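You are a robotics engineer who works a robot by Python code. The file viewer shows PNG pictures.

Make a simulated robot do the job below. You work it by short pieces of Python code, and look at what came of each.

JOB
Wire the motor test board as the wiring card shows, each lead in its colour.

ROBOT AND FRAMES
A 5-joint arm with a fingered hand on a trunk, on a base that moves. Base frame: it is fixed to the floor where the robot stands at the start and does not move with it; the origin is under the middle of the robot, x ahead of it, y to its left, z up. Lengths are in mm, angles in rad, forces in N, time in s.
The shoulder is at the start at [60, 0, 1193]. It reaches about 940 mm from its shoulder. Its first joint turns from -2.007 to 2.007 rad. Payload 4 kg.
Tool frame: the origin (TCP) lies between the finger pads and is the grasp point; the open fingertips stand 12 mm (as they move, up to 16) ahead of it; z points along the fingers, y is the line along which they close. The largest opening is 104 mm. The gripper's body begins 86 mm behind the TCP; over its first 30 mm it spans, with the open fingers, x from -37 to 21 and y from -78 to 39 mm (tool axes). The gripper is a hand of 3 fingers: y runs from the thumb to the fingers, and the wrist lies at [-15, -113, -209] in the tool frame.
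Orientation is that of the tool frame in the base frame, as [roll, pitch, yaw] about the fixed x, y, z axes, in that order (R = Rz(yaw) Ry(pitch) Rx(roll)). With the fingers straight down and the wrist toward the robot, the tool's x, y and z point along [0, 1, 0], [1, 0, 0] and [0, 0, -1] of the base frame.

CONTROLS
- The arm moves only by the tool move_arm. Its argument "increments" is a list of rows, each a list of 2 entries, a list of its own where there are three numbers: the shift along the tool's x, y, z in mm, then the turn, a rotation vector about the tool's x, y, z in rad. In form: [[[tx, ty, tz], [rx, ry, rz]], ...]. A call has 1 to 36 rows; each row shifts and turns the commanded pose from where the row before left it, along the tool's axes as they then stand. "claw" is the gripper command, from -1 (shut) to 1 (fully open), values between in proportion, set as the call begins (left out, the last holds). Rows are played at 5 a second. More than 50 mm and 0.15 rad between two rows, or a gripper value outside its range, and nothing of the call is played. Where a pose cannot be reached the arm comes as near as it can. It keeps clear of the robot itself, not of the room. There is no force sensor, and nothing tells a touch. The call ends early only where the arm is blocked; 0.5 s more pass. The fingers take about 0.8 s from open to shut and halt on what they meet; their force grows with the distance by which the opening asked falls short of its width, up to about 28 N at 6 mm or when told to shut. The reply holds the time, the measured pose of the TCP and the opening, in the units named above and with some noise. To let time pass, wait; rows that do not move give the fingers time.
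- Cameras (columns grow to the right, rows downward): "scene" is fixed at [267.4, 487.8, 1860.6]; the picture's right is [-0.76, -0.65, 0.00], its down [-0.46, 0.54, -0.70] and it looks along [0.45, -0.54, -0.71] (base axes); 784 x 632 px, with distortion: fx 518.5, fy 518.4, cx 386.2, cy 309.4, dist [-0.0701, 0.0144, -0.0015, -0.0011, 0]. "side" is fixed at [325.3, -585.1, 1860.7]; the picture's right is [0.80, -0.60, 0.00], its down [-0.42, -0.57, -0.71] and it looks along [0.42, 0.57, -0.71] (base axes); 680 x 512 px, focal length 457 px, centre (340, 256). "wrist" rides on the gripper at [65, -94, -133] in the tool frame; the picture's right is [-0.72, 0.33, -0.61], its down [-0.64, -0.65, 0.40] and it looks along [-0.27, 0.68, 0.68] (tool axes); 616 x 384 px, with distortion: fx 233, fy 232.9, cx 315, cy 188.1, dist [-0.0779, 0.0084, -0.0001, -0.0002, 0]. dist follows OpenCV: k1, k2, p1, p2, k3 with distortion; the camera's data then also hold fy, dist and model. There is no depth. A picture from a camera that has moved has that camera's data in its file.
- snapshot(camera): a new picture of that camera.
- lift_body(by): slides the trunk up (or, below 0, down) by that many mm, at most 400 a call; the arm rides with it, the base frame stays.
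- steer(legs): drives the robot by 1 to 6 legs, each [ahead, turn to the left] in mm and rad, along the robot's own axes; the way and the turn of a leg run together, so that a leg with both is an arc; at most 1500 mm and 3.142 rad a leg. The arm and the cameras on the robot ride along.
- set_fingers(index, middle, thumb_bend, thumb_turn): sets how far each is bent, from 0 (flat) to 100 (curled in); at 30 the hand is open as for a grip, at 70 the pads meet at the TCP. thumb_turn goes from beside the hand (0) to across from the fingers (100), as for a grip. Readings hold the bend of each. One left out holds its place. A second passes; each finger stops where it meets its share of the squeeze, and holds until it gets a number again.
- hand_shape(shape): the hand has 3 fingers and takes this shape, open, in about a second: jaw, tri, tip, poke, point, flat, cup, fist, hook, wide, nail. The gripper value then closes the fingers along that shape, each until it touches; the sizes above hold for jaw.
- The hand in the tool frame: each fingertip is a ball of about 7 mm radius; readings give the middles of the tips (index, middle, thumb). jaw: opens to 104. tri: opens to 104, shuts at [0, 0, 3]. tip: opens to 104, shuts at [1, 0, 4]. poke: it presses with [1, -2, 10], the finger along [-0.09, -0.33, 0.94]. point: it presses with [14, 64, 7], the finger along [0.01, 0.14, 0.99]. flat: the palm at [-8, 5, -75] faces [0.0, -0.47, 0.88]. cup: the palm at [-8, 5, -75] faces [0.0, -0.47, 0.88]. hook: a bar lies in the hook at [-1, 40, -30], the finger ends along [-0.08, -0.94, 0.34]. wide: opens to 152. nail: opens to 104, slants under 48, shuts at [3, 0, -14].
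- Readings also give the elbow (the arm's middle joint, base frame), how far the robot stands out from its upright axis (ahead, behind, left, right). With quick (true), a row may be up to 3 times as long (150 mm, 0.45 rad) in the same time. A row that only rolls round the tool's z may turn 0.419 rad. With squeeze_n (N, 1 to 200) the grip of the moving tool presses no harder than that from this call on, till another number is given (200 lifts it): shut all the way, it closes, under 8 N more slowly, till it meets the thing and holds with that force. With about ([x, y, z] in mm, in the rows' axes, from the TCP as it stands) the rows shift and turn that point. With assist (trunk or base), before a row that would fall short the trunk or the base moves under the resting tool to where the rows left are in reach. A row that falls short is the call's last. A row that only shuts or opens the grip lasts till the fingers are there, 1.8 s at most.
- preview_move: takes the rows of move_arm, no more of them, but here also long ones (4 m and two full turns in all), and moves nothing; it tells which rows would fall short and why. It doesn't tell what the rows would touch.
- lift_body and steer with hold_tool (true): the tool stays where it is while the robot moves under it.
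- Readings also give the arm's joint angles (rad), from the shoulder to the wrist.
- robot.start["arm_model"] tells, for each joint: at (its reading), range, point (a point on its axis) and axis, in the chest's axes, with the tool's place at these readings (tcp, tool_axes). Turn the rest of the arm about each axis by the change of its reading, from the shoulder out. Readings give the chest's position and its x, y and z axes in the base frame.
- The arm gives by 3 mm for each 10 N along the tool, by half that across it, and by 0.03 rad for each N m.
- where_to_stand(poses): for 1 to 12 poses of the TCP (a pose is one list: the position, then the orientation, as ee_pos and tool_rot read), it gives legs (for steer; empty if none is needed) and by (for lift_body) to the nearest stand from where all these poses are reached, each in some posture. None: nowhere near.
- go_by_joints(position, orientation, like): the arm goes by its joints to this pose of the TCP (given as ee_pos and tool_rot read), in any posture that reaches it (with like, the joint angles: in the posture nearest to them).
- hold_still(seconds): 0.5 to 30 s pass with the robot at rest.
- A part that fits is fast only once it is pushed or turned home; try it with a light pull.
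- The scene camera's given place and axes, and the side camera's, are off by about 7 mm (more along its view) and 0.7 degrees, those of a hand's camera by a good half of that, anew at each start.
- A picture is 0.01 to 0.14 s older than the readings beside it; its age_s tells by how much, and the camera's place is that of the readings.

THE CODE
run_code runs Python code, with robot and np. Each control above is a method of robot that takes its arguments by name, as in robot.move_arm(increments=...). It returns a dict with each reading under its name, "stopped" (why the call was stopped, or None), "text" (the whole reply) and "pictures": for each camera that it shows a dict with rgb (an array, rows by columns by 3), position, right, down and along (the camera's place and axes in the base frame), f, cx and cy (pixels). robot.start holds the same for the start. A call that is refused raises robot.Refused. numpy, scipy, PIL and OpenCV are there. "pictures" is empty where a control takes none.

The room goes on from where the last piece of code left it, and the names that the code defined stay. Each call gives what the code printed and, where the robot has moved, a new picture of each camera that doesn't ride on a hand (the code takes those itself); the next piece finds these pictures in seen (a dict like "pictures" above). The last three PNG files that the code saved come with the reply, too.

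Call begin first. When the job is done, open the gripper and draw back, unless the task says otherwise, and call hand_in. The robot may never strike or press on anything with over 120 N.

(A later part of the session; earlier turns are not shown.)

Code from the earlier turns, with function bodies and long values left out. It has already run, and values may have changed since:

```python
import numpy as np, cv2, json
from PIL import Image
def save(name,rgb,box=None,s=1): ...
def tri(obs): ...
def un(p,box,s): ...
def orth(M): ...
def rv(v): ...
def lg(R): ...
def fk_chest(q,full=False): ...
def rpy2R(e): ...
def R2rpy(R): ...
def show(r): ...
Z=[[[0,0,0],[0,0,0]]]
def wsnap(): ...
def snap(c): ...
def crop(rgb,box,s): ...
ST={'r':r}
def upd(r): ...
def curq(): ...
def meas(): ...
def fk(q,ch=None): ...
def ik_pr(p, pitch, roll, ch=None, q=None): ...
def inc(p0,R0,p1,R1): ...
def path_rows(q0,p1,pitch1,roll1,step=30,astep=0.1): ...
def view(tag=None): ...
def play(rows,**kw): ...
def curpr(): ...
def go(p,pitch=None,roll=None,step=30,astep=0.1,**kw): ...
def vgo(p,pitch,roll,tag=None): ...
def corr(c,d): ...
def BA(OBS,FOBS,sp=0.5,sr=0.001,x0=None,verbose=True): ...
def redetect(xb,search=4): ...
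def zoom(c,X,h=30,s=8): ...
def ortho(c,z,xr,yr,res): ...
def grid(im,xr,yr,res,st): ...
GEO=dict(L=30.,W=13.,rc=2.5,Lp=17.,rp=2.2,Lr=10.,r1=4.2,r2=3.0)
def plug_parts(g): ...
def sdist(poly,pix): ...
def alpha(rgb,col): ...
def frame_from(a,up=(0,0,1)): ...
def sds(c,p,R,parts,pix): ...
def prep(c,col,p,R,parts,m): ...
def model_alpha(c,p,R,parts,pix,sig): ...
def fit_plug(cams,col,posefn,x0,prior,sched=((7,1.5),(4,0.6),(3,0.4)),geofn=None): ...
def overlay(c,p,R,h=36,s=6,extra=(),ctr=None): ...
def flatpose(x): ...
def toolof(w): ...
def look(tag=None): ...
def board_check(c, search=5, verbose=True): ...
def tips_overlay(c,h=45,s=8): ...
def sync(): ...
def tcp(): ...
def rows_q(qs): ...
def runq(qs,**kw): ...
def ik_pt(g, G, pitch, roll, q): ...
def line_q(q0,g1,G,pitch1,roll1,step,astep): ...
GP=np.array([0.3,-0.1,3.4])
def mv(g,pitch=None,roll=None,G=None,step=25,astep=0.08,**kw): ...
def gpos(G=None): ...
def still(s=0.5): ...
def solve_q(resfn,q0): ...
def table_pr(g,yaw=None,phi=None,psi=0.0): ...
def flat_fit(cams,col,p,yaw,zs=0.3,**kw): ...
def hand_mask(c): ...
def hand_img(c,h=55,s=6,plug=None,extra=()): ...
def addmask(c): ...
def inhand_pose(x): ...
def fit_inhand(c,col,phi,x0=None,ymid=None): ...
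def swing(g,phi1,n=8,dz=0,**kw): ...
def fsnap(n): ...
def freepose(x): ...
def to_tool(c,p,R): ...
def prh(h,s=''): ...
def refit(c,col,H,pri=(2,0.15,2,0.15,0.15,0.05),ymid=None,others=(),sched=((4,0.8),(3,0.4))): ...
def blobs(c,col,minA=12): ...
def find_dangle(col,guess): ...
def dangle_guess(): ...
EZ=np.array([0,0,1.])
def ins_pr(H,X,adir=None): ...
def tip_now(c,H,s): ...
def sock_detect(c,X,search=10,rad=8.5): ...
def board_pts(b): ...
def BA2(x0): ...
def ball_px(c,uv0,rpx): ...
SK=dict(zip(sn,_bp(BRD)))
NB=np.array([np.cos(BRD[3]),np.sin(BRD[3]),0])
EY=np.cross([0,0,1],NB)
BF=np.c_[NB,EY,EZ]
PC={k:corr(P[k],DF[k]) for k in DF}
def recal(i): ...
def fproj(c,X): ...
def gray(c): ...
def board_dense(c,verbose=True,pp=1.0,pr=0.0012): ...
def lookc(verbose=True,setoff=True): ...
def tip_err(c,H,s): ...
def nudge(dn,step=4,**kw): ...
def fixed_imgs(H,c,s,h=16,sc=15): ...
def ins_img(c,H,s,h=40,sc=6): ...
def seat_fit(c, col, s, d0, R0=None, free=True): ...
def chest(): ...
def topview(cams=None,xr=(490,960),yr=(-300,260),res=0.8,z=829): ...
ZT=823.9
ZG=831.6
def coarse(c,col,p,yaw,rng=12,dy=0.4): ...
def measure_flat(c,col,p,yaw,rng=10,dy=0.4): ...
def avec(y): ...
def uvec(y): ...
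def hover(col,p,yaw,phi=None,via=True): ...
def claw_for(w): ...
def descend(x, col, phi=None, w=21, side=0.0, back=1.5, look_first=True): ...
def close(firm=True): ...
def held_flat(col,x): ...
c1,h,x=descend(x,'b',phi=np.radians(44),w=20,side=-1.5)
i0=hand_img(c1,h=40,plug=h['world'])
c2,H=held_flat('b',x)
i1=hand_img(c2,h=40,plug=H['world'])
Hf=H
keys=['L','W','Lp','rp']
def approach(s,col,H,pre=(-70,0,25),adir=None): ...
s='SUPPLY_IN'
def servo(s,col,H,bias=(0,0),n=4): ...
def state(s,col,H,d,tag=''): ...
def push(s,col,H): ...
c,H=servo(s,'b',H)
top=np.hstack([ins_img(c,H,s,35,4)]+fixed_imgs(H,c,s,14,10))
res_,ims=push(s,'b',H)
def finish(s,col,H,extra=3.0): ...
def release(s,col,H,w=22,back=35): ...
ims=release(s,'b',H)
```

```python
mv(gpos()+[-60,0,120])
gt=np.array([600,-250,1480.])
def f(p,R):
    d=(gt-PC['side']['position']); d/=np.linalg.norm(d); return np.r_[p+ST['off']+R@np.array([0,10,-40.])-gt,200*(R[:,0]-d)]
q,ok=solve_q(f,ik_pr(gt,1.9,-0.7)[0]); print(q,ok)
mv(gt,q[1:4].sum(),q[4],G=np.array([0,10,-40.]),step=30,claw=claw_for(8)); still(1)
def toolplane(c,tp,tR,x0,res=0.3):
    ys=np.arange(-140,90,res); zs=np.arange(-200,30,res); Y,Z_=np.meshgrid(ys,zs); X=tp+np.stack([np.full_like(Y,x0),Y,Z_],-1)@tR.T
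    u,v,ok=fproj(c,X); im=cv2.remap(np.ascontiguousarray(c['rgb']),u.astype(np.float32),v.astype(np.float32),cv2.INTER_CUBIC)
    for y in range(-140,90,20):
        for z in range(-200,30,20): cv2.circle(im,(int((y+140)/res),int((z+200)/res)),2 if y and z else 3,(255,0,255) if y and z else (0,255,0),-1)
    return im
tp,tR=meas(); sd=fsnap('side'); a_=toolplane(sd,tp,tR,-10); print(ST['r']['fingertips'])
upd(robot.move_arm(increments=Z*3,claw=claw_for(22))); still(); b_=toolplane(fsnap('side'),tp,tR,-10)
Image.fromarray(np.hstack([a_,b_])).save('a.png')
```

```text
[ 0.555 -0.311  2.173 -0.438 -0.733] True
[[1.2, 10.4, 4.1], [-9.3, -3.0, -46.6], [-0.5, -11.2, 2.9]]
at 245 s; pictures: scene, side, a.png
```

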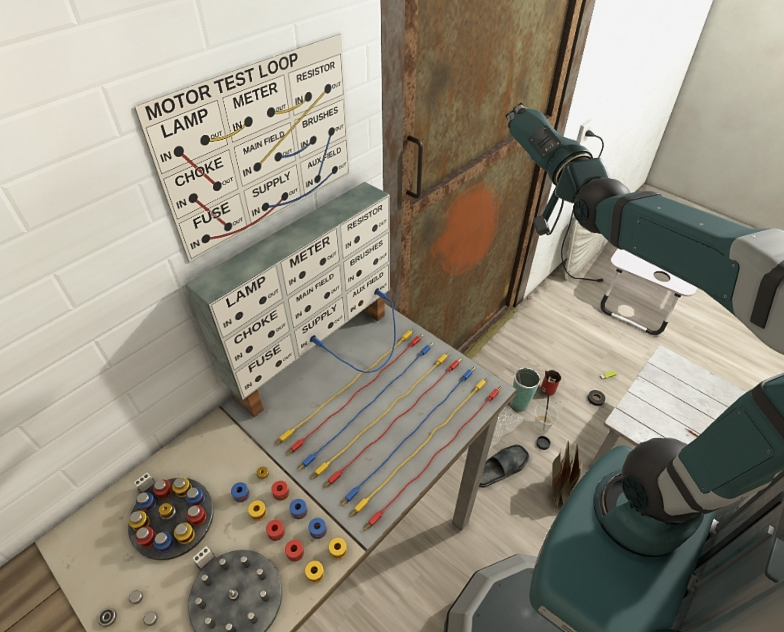

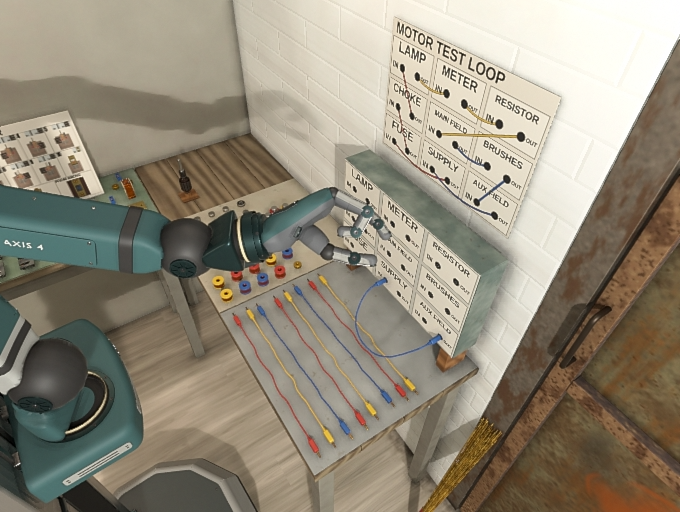

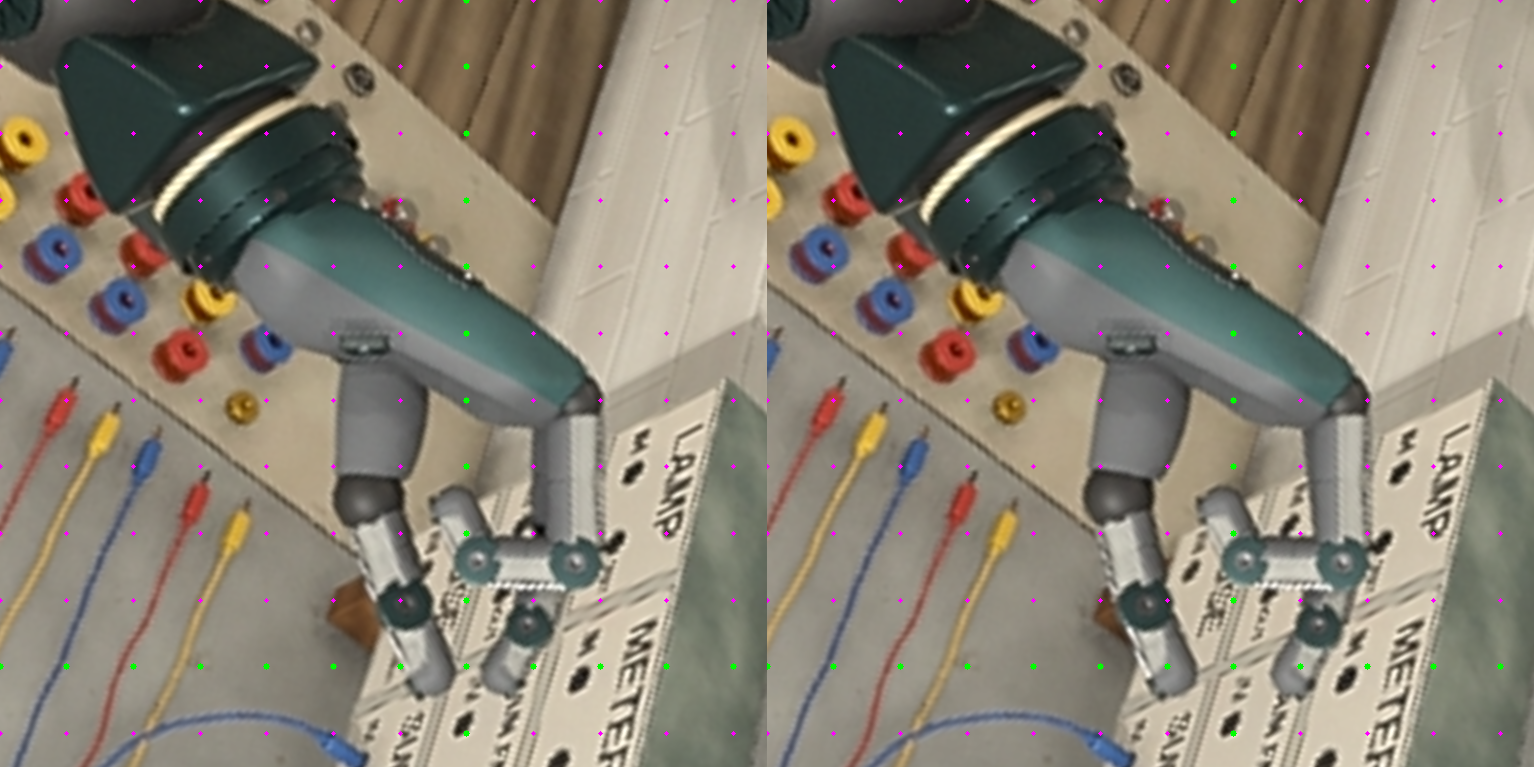

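```python
def hover(col,p,yaw,phi=None,via=True,w=21,rng=10,dy=0.4):
    g=np.r_[p[0],p[1],ZG]
    pi_,ro_,ph,yw,ok=table_pr(g,yaw=yaw) if phi is None else table_pr(g,phi=phi)
    gh=g-22*avec(yw)+12*uvec(yw)+[0,0,32]
    if via: mv(gh+[-15,0,70],pi_,ro_,claw=claw_for(w))
    mv(gh,pi_,ro_,step=15,claw=claw_for(w)); still()
    c=lookc(False); x=measure_flat(c,col,p,yaw,rng,dy); pi_,ro_,ph,yw,ok=table_pr(np.r_[x[:2],ZG],yaw=x[3]); print('fix',c['fix'],'aligned phi %.1f'%np.degrees(ph),ok,'hand yaw at 45: %.1f'%np.degrees(table_pr(np.r_[x[:2],ZG],phi=np.pi/4)[3]))
    return x,c
def descend(x,col,phi=None,w=21,side=0.0,back=1.5,up=15):
    g=np.r_[x[:2],ZG]-back*avec(x[3])
    pi_,ro_,ph,yw,ok=table_pr(g,yaw=x[3]) if phi is None else table_pr(g,phi=phi)
    if not ok: raise Exception('no table pose')
    g=g+side*uvec(yw)
    if up:
        mv(g+[0,0,up],pi_,ro_,step=10,claw=claw_for(w)); still(); c=lookc(False); addmask(c)
        x2,e=flat_fit([c],col,x,x[3],zs=0.02,sched=((4,0.8),(3,0.4)))
        if np.linalg.norm(x2[:2]-x[:2])<3 and e<0.2 and not c['fix']: g[:2]+=0.5*(x2[:2]-x[:2])
        mv(g+[0,0,4],step=4)
    ft0=np.array(ST['r']['fingertips'])
    mv(g,pi_,ro_,step=2); still()
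    c=lookc(False,setoff=False); z=(c['tp']+c['tR']@GP)[2]; ft=np.array(ST['r']['fingertips'])
    if z>ZG+0.6 and np.abs(ft-ft0).max()<0.3:
        mv(gpos()+[0,0,-min(z-ZG,2)],step=2); still(); c=lookc(False,setoff=False)
    addmask(c); x3,e=flat_fit([c],col,x,x[3],zs=0.02,sched=((4,0.8),(3,0.4))); h=to_tool(c,*flatpose(x3)); ft=np.array(ST['r']['fingertips'])
    print('down: G',(c['tp']+c['tR']@GP).round(1),'target',g.round(1),'fix',c['fix'],'tips',ft[0],ft[2],'moved',np.abs(ft-ft0).max().round(1)); prh(h,'  plug in tool (err %.2f)'%e)
    return c,h,x3
def turn_set(col,gnew,phi1=np.radians(45),w=18,lift=14):
    # lift the held plug, slant the hand to phi1 over gnew, set the plug down and loosen; returns its flat pose
    R=tcp()[1]; ph0=np.arctan2(R[2,0],-R[2,2]); g0=gpos(); dz=max(0,13*np.sin(phi1-ph0)-0.5)
    mv(g0+[0,0,lift],step=5); g0=gpos(); g1=np.r_[gnew[:2],ZG+lift]; qs=[];q=ST['qc']; n=max(4,int(abs(phi1-ph0)/0.05),int(np.linalg.norm(g1-g0)/8))
    for i in range(1,n+1):
        gg=g0+(g1-g0)*i/n; pi_,ro_,ph,yw,ok=table_pr(gg,phi=ph0+(phi1-ph0)*i/n); q,ok2=ik_pt(gg,GP,pi_,ro_,q)
        if not(ok and ok2): raise Exception('swing unreachable')
        qs.append(q)
    runq(qs); still(); lookc(False); mv(np.r_[gnew[:2],ZG+dz],step=3)
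    upd(robot.move_arm(increments=Z*3,claw=claw_for(w))); still(1)
    c=lookc(False); x=measure_flat(c,col,gpos()+1.5*avec(yw),yw+0.12,rng=7); print('hand yaw %.1f'%np.degrees(yw)); return x,c
mv((640,0,1150),2.4,0.3,step=35)
x,c=hover('b',(632,178),1.536,w=19); i0=hand_img(c,h=50,s=4,plug=flatpose(x))
c,h,x=descend(x,'b',w=19,side=-1.5); i1=hand_img(c,h=40,s=5,plug=h['world'])
close()
x,c=turn_set('b',np.array([644,174.])); i2=hand_img(c,h=40,s=5,plug=flatpose(x))
Image.fromarray(np.hstack([i0,i1,i2])).save('a.png')
```

```text
Traceback (most recent call last):
  File "code47", line 39, in <module>
    mv((640,0,1150),2.4,0.3,step=35)
    ~~^^^^^^^^^^^^^^^^^^^^^^^^^^^^^^
  File "code17", line 39, in mv
    return runq(line_q(ST['qc'],g,GP if G is None else G,pitch,roll,step,astep),**kw)
                ~~~~~~^^^^^^^^^^^^^^^^^^^^^^^^^^^^^^^^^^^^^^^^^^^^^^^^^^^^^^^^^
  File "code17", line 34, in line_q
    if not ok: raise Exception('path unreachable %s'%q)
               ^^^^^^^^^^^^^^^^^^^^^^^^^^^^^^^^^^^^^^^^
Exception: path unreachable [ 0.542 -0.322  2.187 -0.411 -0.701]
at 245 s; pictures: none, as the robot has not moved
```

```python
mv((730,-200,1400),1.7,-0.3,step=35); mv((680,0,1150),2.4,0.3,step=35)
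x,c=hover('b',(632,178),1.536,w=19); i0=hand_img(c,h=50,s=4,plug=flatpose(x))
c,h,x=descend(x,'b',w=19,side=-1.5); i1=hand_img(c,h=40,s=5,plug=h['world'])
close()
x,c=turn_set('b',np.array([644,174.])); i2=hand_img(c,h=40,s=5,plug=flatpose(x))
Image.fromarray(np.hstack([i0,i1,i2])).save('a.png')
```

```text
flat plug [632.425 179.03 ] yaw 88.1 score 1.38 err 0.082
fix False aligned phi 15.6 True hand yaw at 45: 63.3
down: G [633.  177.5 831.5] target [633.2 176.9 831.6] fix False tips [-0.4 15.3  4.4] [  0.4 -16.6   3.6] moved 0.0
  plug in tool (err 0.09) centre [ 1.005 -1.735  5.769] phi 15.4 skew -0.4 tip [30.885 -1.969 14.021]
closed: width 4.6 tips [1.8 6.8 4.3] [ -0.2 -13.    3. ]
flat plug [643.719 178.034] yaw 73.4 score 1.15 err 0.119
hand yaw 62.5
at 273 s; pictures: scene, side, a.png
```

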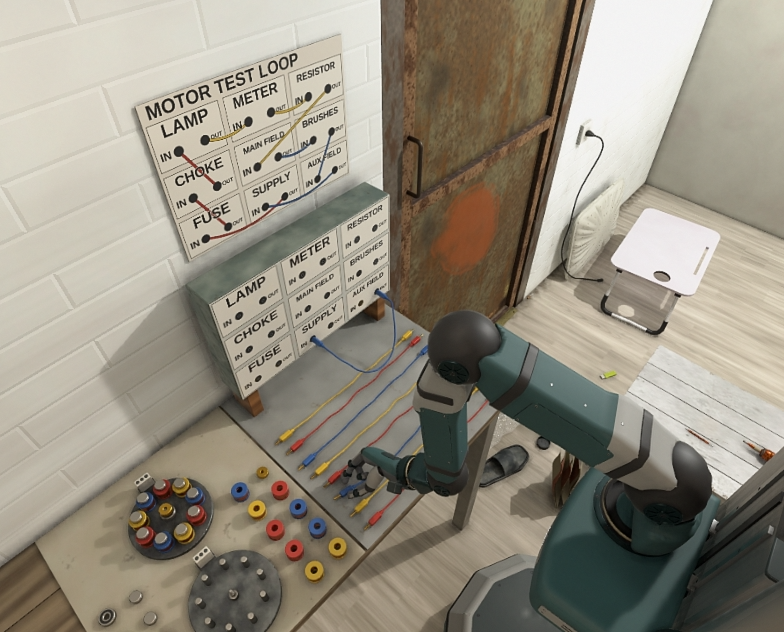

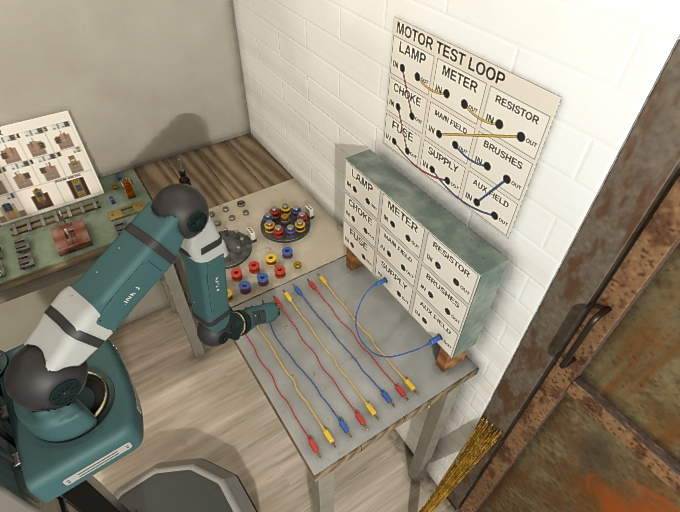

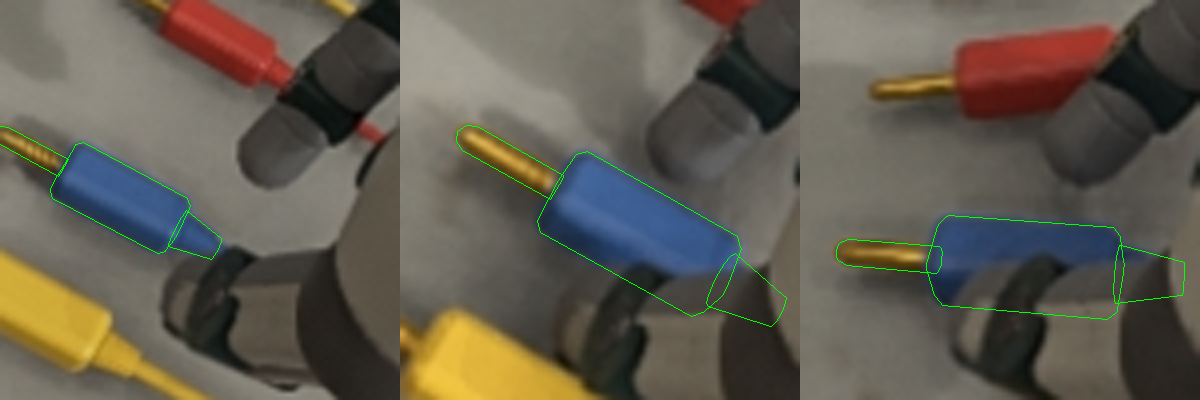

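```python
def regrip(x,col,phi=np.radians(45),w=18,side=0):
    c1,h,x=descend(x,col,phi=phi,w=w,up=0,side=side); close(); c2,H=held_flat(col,x)
    mv(gpos()+[0,0,28],step=6); still(); c=lookc(False); H=refit(c,col,H,pri=(1.0,0.1,1.0,0.12,0.12,0.05)); prh(H,'lifted %.3f'%H['e'])
    return H,np.hstack([hand_img(c1,h=36,s=5,plug=h['world']),hand_img(c,h=36,s=5,plug=H['world'])])
CP,CR=2.42,0.5
def lift_arc(xl):
    mv((xl+22,110,990),CP,CR,step=18); mv((xl+18,-10,1120),step=20); mv((xl+15,-120,1195),step=15); mv((xl+18,-165,1235),step=12); mv((xl+18,-165,1300),step=10); still(1)
def dangle(col):
    p,R=tcp(); a=R@H['a']; a[2]=0; a/=np.linalg.norm(a); gs=gpos()-58*a-[0,0,367]; d,e=find_dangle(col,gs); print('dangling',d,e,'guess',gs); return gs if d is None else d
H,im=regrip(x,'b'); Image.fromarray(im).save('a.png')
lift_arc(623); mv((680,170,1300),step=14); mv((895,180,1290),step=12); still(3); d=dangle('b')
```

```text
down: G [643.7 177.6 831.8] target [643.3 176.6 831.6] fix False tips [ 0.4 17.1  4. ] [  1.3 -15.5   3.6] moved 1.6
  plug in tool (err 0.13) centre [-0.566 -0.021  5.983] phi 45.1 skew -11.4 tip [20.881 -6.153 27.51 ]
closed: width 5.4 tips [0.9 9.3 4. ] [  0.8 -12.    2.3]
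held, flat fit (err 0.14) centre [-0.561 -0.966  5.571] phi 45.1 skew -6.1 tip [21.213 -4.276 27.387]
lifted 0.149 centre [-0.684 -0.946  5.705] phi 45.2 skew -5.5 tip [21.072 -3.923 27.586]
dangling [870.9   124.63  947.713] [1.66, 1.28] guess [889.841 122.23  923.   ]
at 307 s; pictures: scene, side, a.png
```

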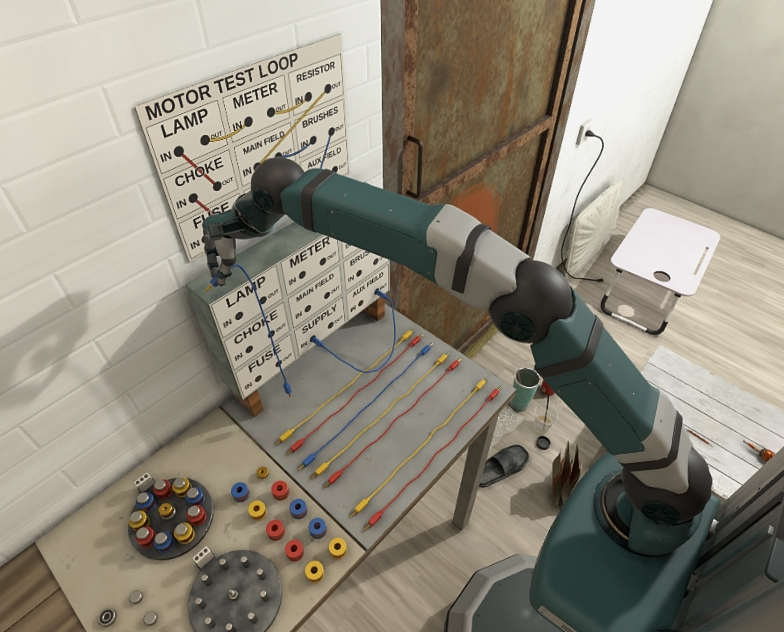

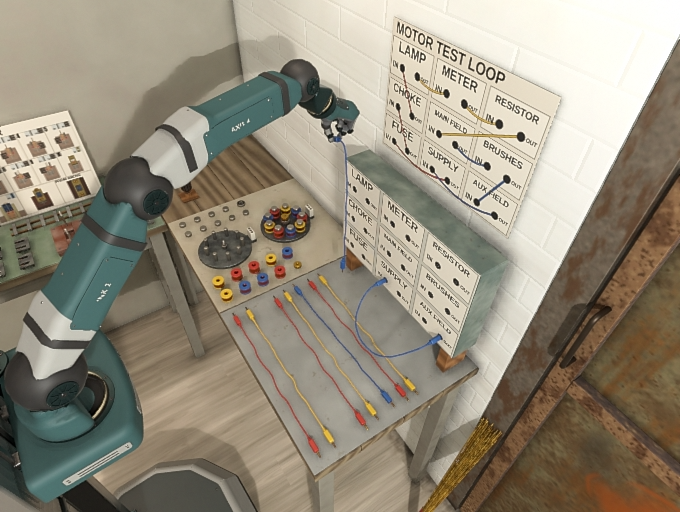

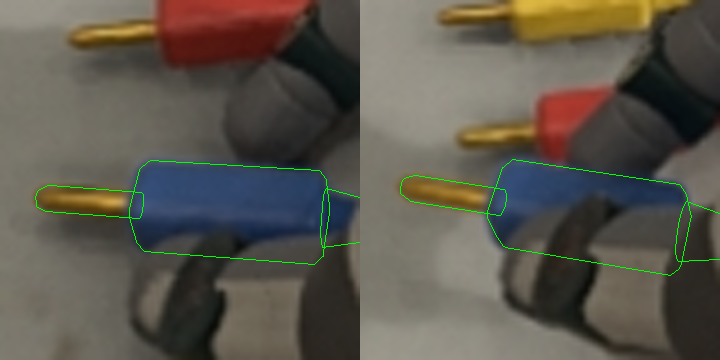

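```python
for k in range(3):
    still(2.3); d=dangle('b')
save('a.png',np.hstack([crop(snap('scene')['rgb'],(190,250,340,430),4),crop(snap('side')['rgb'],(270,110,420,290),4)]))
```

```text
dangling [885.164 123.466 918.842] [2.11, 1.63] guess [889.841 122.23  923.   ]
dangling [886.435 126.729 918.391] [0.82, 0.63] guess [889.841 122.23  923.   ]
dangling [885.134 128.355 914.957] [0.28, 0.22] guess [889.841 122.23  923.   ]
at 322 s; pictures: scene, side, a.png
```

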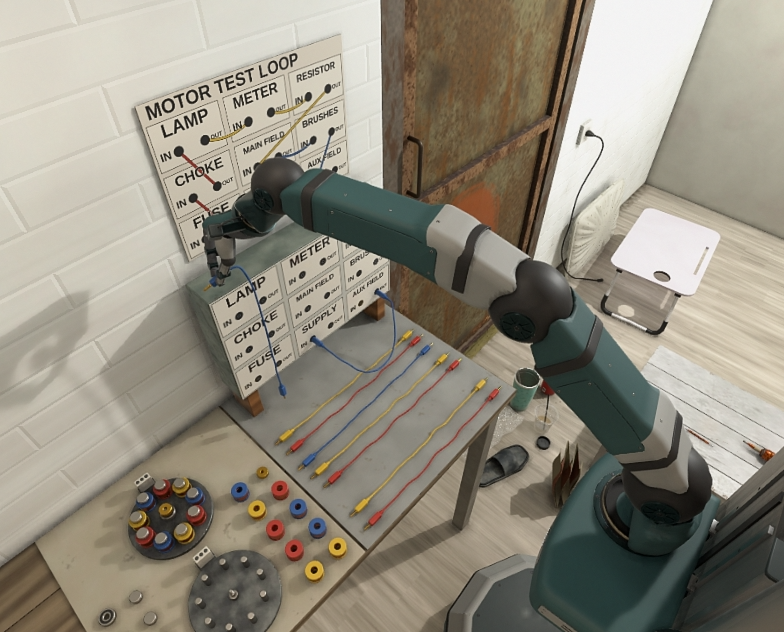

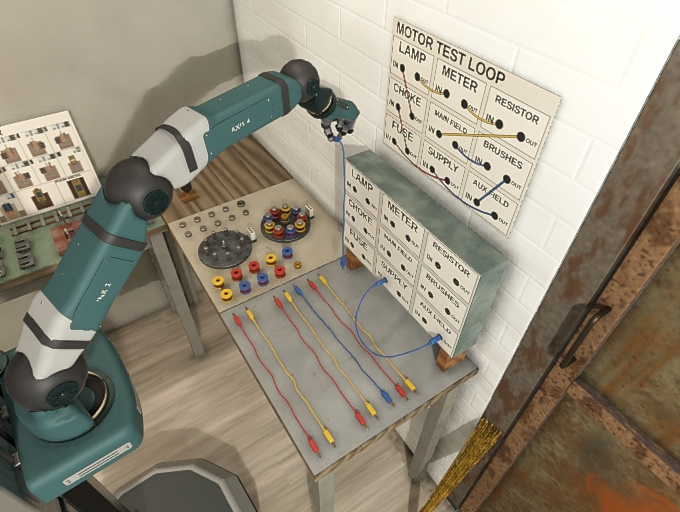

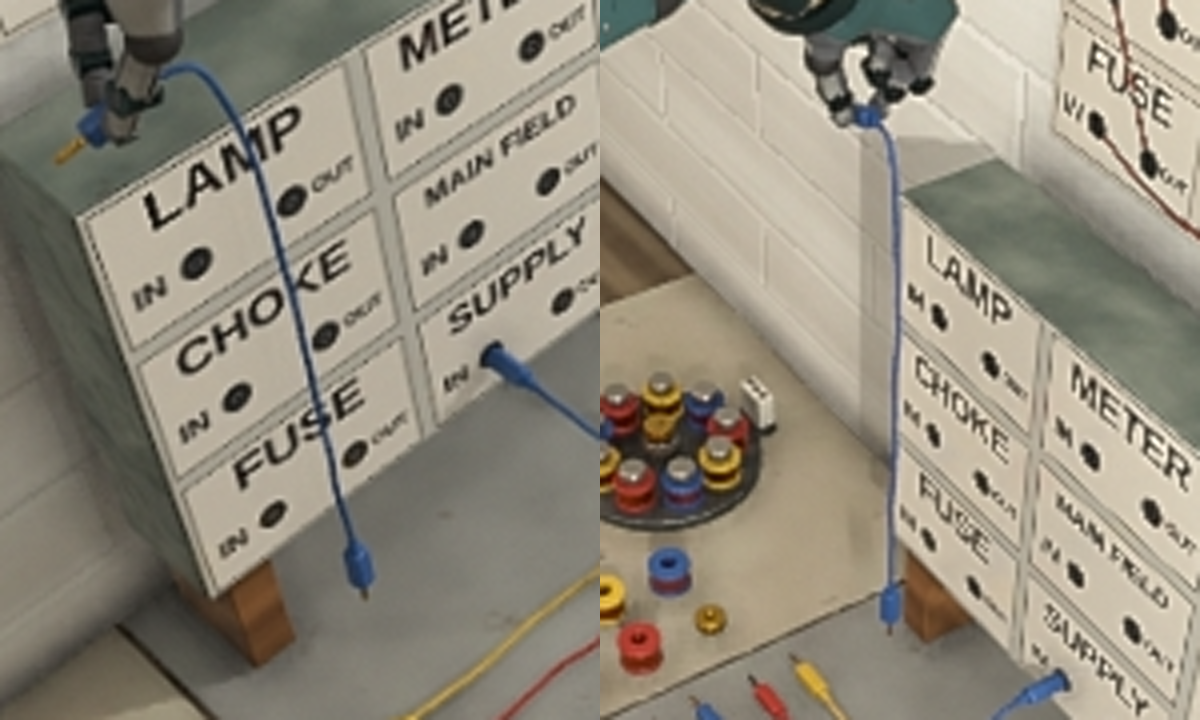

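```python
def lay(tipxy,d,ang,far=True):
    # d: present place of the hanging plug; touch its pin down at tipxy and lay it over toward ang
    g=gpos()+np.r_[np.array(tipxy)-d[:2],0]; zt=gpos()[2]+(ZT+30-d[2])
    mv(np.r_[g[:2],zt+20],step=5); still(1.5); g=np.r_[g[:2],zt]; mv(g,step=5); dd=avec(ang)
    mv(g+dd*40+[0,0,-12],step=8); mv(g+dd*90+[0,0,-50],step=8)
    if far: mv(g+dd*150+[0,0,-120],step=10)
    still(0.5)
def where_flat(col,p,yaw,rng=35,dy=0.9):
    out=[]
    for n in('scene','side'):
        x,sc_=coarse(fsnap(n),col,p,yaw,rng,dy); out.append((sc_,x)); print(n,x[:2],'yaw %.0f score %.2f'%(np.degrees(x[3]),sc_))
    return max(out,key=lambda o:o[0])[1]
lay((890,128),np.array([885,128,917.]),np.radians(-130))
xB=where_flat('b',(865,94),np.radians(55))
s='AUX_IN'
c,H=approach(s,'b',H,pre=(-70,15,55))
xB=where_flat('b',xB,xB[3])
save('a.png',c['rgb'],None,1.3); Image.fromarray(np.hstack([ins_img(c,H,s,35,4)]+fixed_imgs(H,c,s,20,7))).save('b.png')
```

```text
scene [864. 105.] yaw 34 score 1.03
side [866. 105.] yaw 31 score 0.83
dense n 11555 shift [ 0.067 -0.487 -0.265] rot [ 0.363  1.527 -0.312] res 0.049 sd [0.07 0.08 0.05]
at board 0.128 centre [ 0.042 -0.935  6.121] phi 41.3 skew -2.3 tip [23.301 -2.159 26.578]
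(array([-20.936,  -1.316,  -0.681]), array([-5.143,  0.764]))
scene [864. 105.] yaw 34 score 1.04
side [865.  64.] yaw 21 score 0.19
at 347 s; pictures: scene, side, a.png, b.png
```

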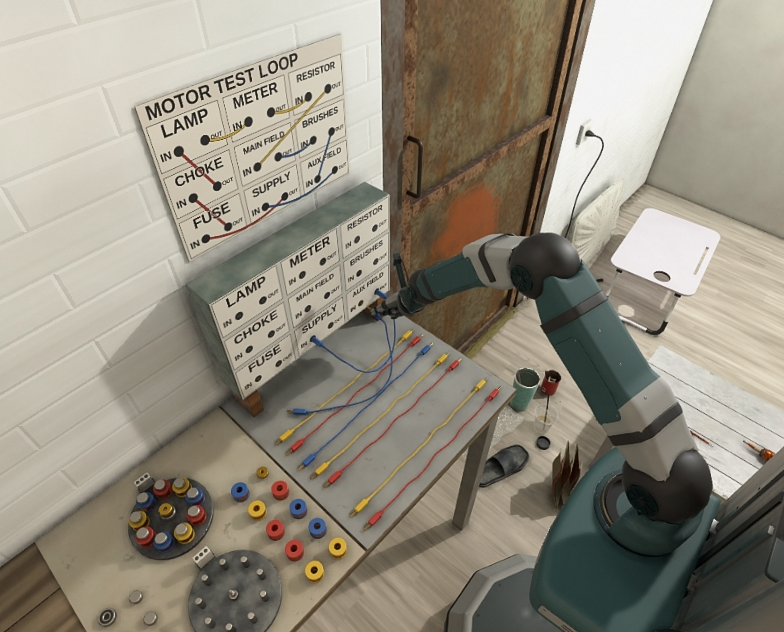

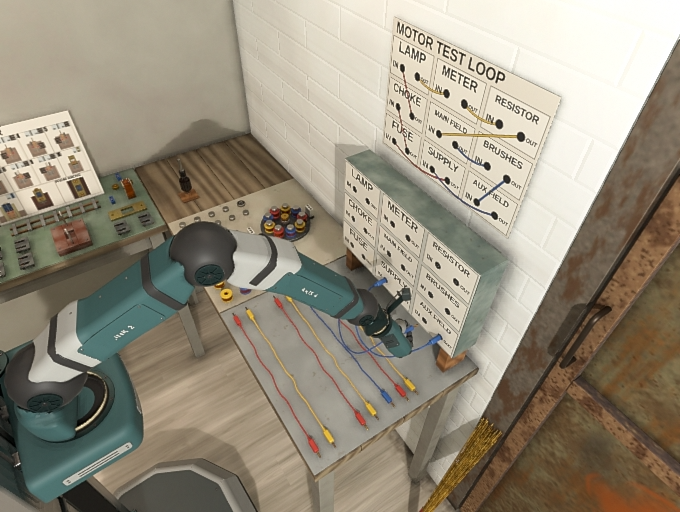

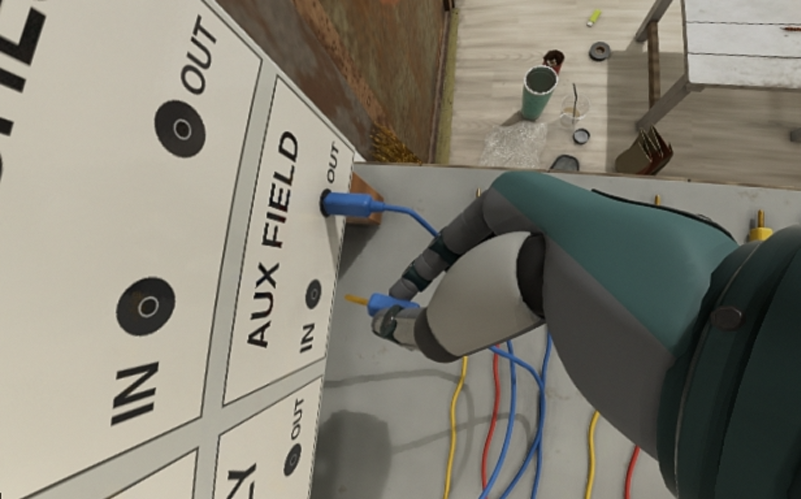

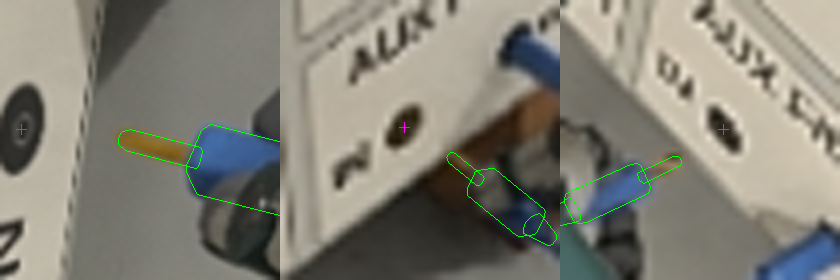

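```python
def insert(s,col,H,bias=(0,0)):
    c,H=servo(s,col,H,bias); top=np.hstack([ins_img(c,H,s,35,4)]+fixed_imgs(H,c,s,14,10))
    res_,ims=push(s,col,H); print(res_)
    if res_=='home':
        d=finish(s,col,H)
        if min(d)>15.3: ims=ims[:1]+release(s,col,H); res_='done'
        else: res_='not fast'
    Image.fromarray(np.hstack([top]+ims)).save('a.png'); print('RESULT',s,res_); return res_,H
res_,H=insert(s,'b',H)
```

```text
before servo 0.128 centre [ 0.02  -0.922  6.185] phi 41.3 skew -2.2 tip [23.276 -2.092 26.65 ]
servo [-8.815 -0.11   1.227] [-0.184  0.148] True
servo [-4.808  0.015 -1.041] [-0.151  0.104] True
servo [-3.294  0.054 -0.146] [-0.151  0.116] True
enter hand [3.2 0.4 0.3] cmd [ 4.   0.3 -0.2] w 5.2 seat: depth 3.1 side -0.1 yaw -0.8 pitch 0.0 err 0.157
push hand [ 7.7  0.5 -0.2] cmd [ 8.   0.3 -0.2] w 4.4 seat: depth 6.9 side -0.2 yaw -1.0 pitch 0.0 err 0.158
push hand [10.7  0.5 -0.3] cmd [12.5  0.4 -0.2] w 4.4 seat: depth 9.6 side -0.5 yaw -1.2 pitch 0.0 err 0.150
push hand [12.6 -0.1 -0. ] cmd [17.   0.4 -0.2] w 4.4 seat: depth 11.0 side -0.6 yaw -0.3 pitch -0.0 err 0.119
push hand [15.9 -0.3  0.3] cmd [19.5  0.4 -0.2] w 4.4 seat: depth 15.0 side -0.6 yaw 0.2 pitch -0.0 err 0.088
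push hand [17.7 -0.2  0.1] cmd [23.5  0.5 -0.2] w 4.5 seat: depth 16.9 side -0.6 yaw 0.0 pitch -0.0 err 0.103
home
press hand [19.6 -0.2  0.7] cmd [26.5  0.5 -0.2] w 4.0 seat: depth 16.6 side -0.5 yaw -0.1 pitch -0.1 err 0.095
pull hand [16.9  0.1  0.2] cmd [15.1  0.4 -0.2] w 4.2 seat: depth 16.6 side -0.5 yaw -0.2 pitch -0.1 err 0.102
press hand [19.3 -0.2  0.3] cmd [25.5  0.5 -0.2] w 4.2 seat: depth 16.6 side -0.6 yaw -0.1 pitch -0.1 err 0.106
seat: depth 16.5 side -0.4 yaw -1.2 pitch 0.0 err 0.065
seat: depth 16.1 side -0.4 yaw -0.3 pitch 0.1 err 0.070
RESULT AUX_IN done
at 373 s; pictures: scene, side, a.png
```

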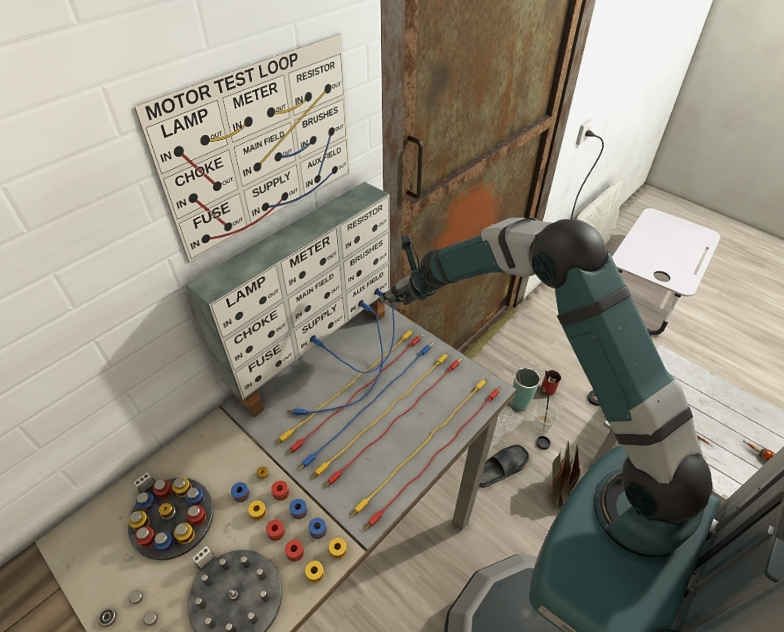

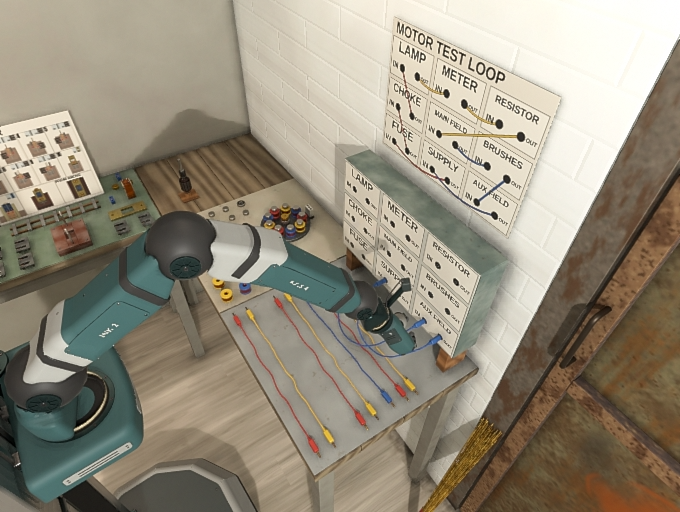

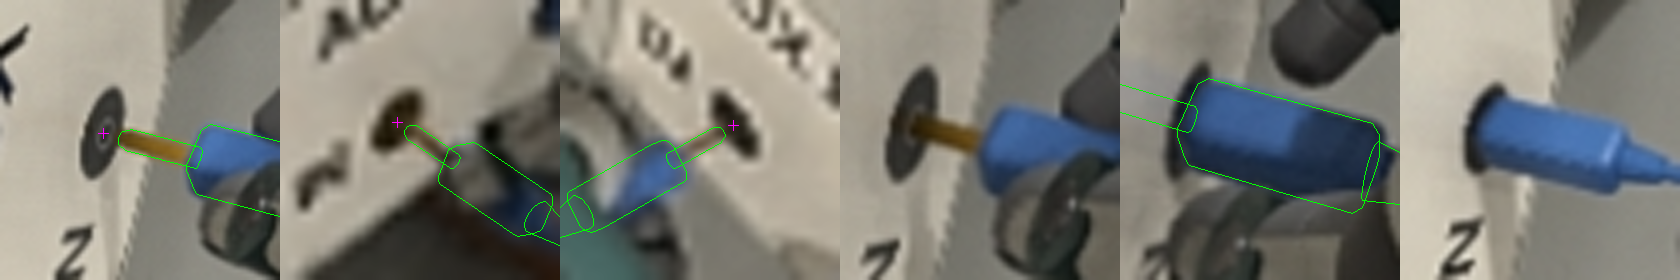

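```python
def finish(s,col,H):
    cm=(BF.T@(gpos(H['tip'])-SK[s]))[0]; ex=float(np.clip(23.5-cm,0,3.5))
    if ex>0.5: nudge([ex,0,0],step=1.2); still()
    c,d1,cm,x=state(s,col,H,16.5,'press')
    nudge([d1-2-cm,0,0],step=2); still(); c,d2,cm2,x=state(s,col,H,16.5,'pull')
    nudge([22-cm2,0,0],step=2); still(); c,d3,cm3,x=state(s,col,H,16.5,'press')
    nudge([d3+1.5-cm3,0,0],step=2)
    return d1,d2,d3
def pick(x,col,phi=np.radians(45),w=21,side=0,up=15):
    c1,h,x=descend(x,col,phi=phi,w=w,side=side,up=up); close(); c2,H=held_flat(col,np.r_[x[:3],0.5*(x[3]+np.arctan2(tcp()[1][1,1],tcp()[1][0,1])+np.pi/2)])
    mv(gpos()+[-3,-3,28],step=6); still(); c=lookc(False); H=refit(c,col,H,pri=(1.0,0.1,1.0,0.12,0.12,0.05)); prh(H,'lifted %.3f'%H['e'])
    return H,np.hstack([hand_img(c1,h=36,s=5,plug=h['world']),hand_img(c,h=36,s=5,plug=H['world'])])
mv(gpos()+[-30,0,70]); mv((800,50,1010),2.2,1.1)
x,c=hover('b',xB,xB[3],phi=np.radians(46),via=False); i0=hand_img(c,h=45,s=4,plug=flatpose(x))
H,im=pick(x,'b',phi=np.radians(46),side=-1)
Image.fromarray(np.hstack([i0,im])).save('a.png')
```

```text
flat plug [862.684 103.706] yaw 35.8 score 1.20 err 0.119
fix True aligned phi 88.5 False hand yaw at 45: 51.9
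down: G [861.9 101.9 832.6] target [862.2 102.2 831.6] fix True tips [-0.6 17.1  3.5] [  0.7 -17.3   3.8] moved 1.6
  plug in tool (err 0.11) centre [-0.657 -0.577  7.025] phi 46.0 skew 15.3 tip [20.108  7.585 28.548]
closed: width 5.7 tips [0.4 8.7 3.6] [  1.2 -11.    1.7]
held, flat fit (err 0.14) centre [-0.58  -0.64   5.895] phi 46.1 skew -1.6 tip [20.908 -1.532 28.221]
lifted 0.132 centre [-0.85  -0.636  7.155] phi 46.4 skew 3.8 tip [20.472  1.398 29.566]
at 391 s; pictures: scene, side, a.png
```

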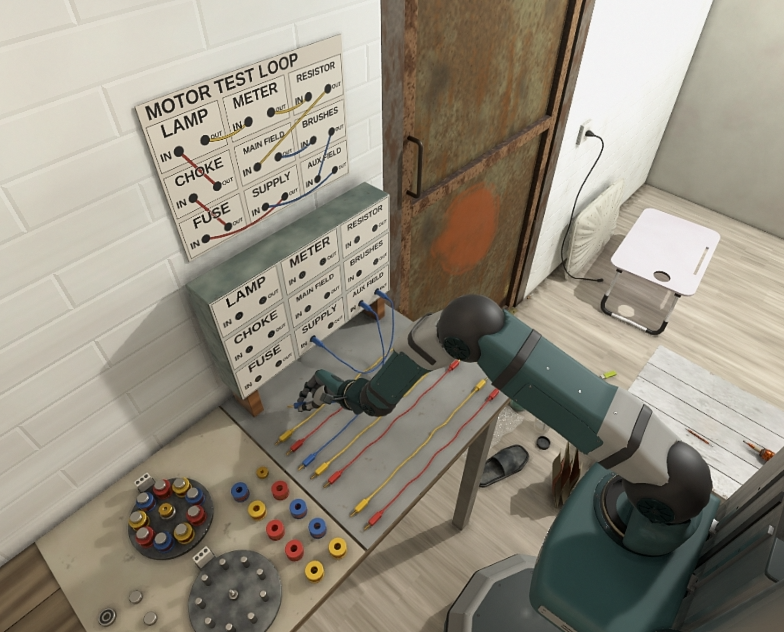

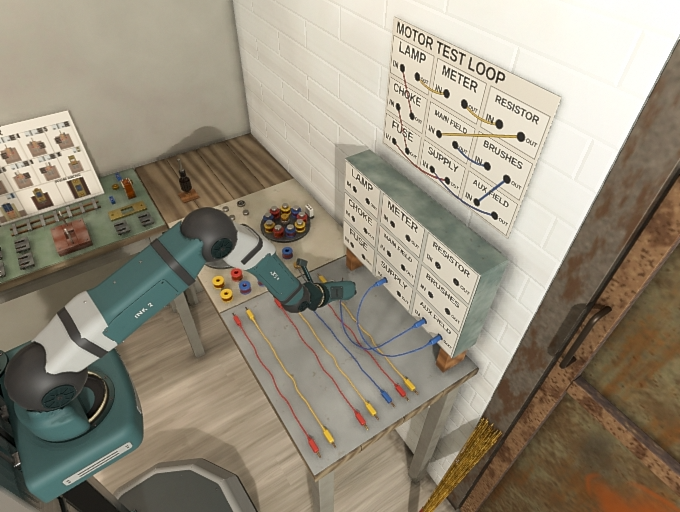

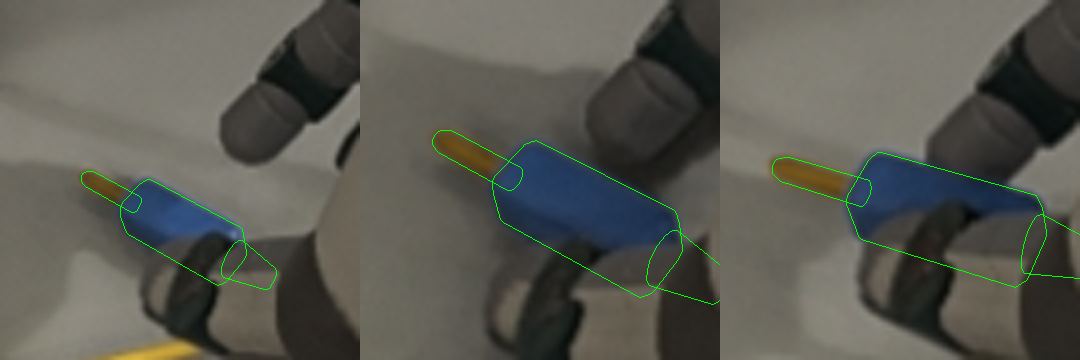

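```python
s='BRUSH_OUT'
mv((815,70,980),step=15); mv((800,-20,1080),step=15)
c,H=approach(s,'b',H,pre=(-65,10,35))
res_,H=insert(s,'b',H)
```

```text
dense n 7914 shift [-0.635 -0.15   0.432] rot [-0.463  1.927 -1.073] res 0.049 sd [0.1  0.1  0.09]
at board 0.163 centre [-0.173 -0.614  6.67 ] phi 46.2 skew 1.5 tip [21.257  0.183 29.055]
(array([-21.37 ,   1.366,  -0.051]), array([1.514, 1.268]))
before servo 0.162 centre [-0.186 -0.601  6.709] phi 46.1 skew 1.4 tip [21.289  0.162 29.053]
servo [-9.439 -1.633  0.084] [-0.109 -0.304] True
servo [-4.392  0.95   0.622] [ 0.018 -0.257] True
servo [-3.186 -0.18  -0.431] [-0.02  -0.222] True
enter hand [3.3 0.1 0.4] cmd [ 4.   0.  -0.3] w 6.6 seat: depth 2.7 side 0.0 yaw -0.8 pitch 0.0 err 0.190
push hand [ 6.5 -0.3  0.7] cmd [ 8.   0.1 -0.3] w 6.1 seat: depth 5.5 side -0.2 yaw -0.1 pitch -0.1 err 0.179
wiggle 1.5 hand [ 7.8 -0.5  1.4] cmd [9.5 0.1 1.2] w 6.1 seat: depth 6.7 side -0.2 yaw 0.5 pitch -0.1 err 0.182
push hand [10.6 -1.2  2.2] cmd [14.   0.2  1.2] w 6.1 seat: depth 9.1 side -0.6 yaw 1.5 pitch -0.1 err 0.165
push hand [12.  -0.9  1.3] cmd [17.6  0.2  1.2] w 6.0 seat: depth 9.9 side -0.6 yaw 0.5 pitch -0.1 err 0.142
push hand [12.2 -0.8  1.3] cmd [18.4  0.2  1.2] w 5.8 seat: depth 10.1 side -0.6 yaw 0.5 pitch -0.1 err 0.132
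stuck deep
RESULT BRUSH_OUT stuck deep
at 418 s; pictures: scene, side, a.png
```

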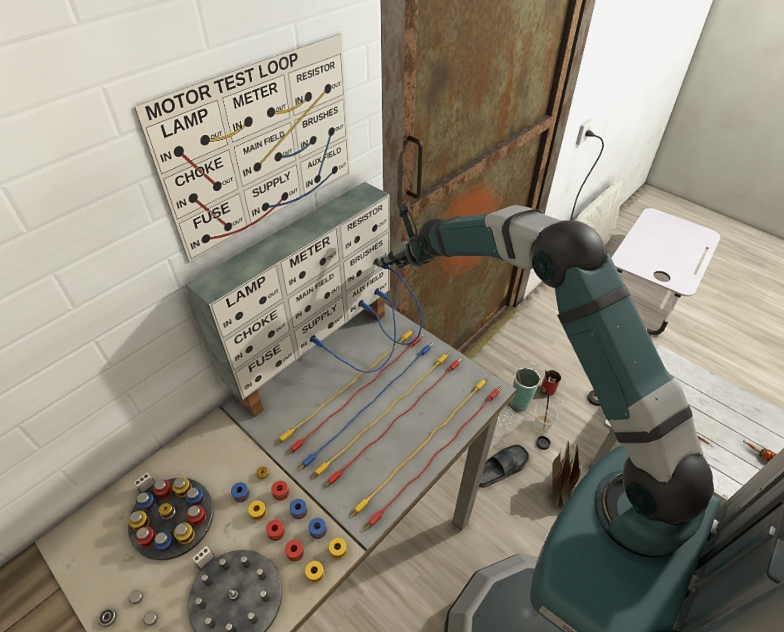

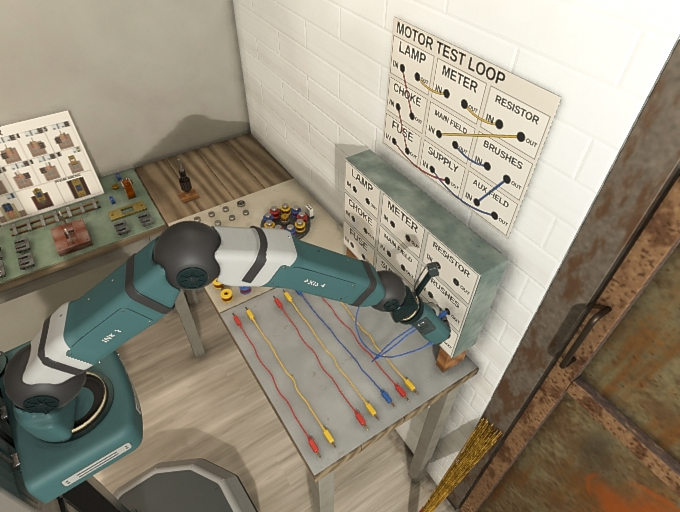

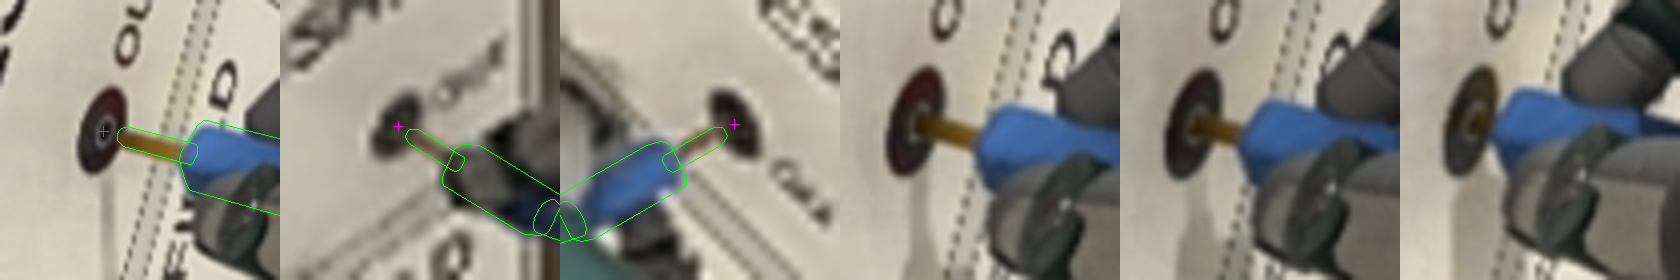

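```python
d=10.1
for dz in (-1.5,-1.5):
    nudge([0,0,dz],step=0.75); still(); c,d,cm,x=state(s,'b',H,d+2,'wiggle %.1f'%dz)
    if d>13: break
Image.fromarray(np.hstack([zoom(c,SK[s]-12*NB,35,4)[0]]+[zoom(fsnap(n),SK[s]-15*NB,14,10)[0] for n in('scene','side')])).save('a.png')
```

```text
wiggle -1.5 hand [13.3 -0.6  0.9] cmd [18.4  0.2 -0.3] w 5.8 seat: depth 11.6 side -0.5 yaw 0.2 pitch -0.1 err 0.127
wiggle -1.5 hand [15.4  0.6 -0.2] cmd [18.4  0.2 -1.8] w 5.7 seat: depth 14.7 side 0.1 yaw 0.9 pitch -0.0 err 0.104
at 421 s; pictures: scene, side, a.png
```

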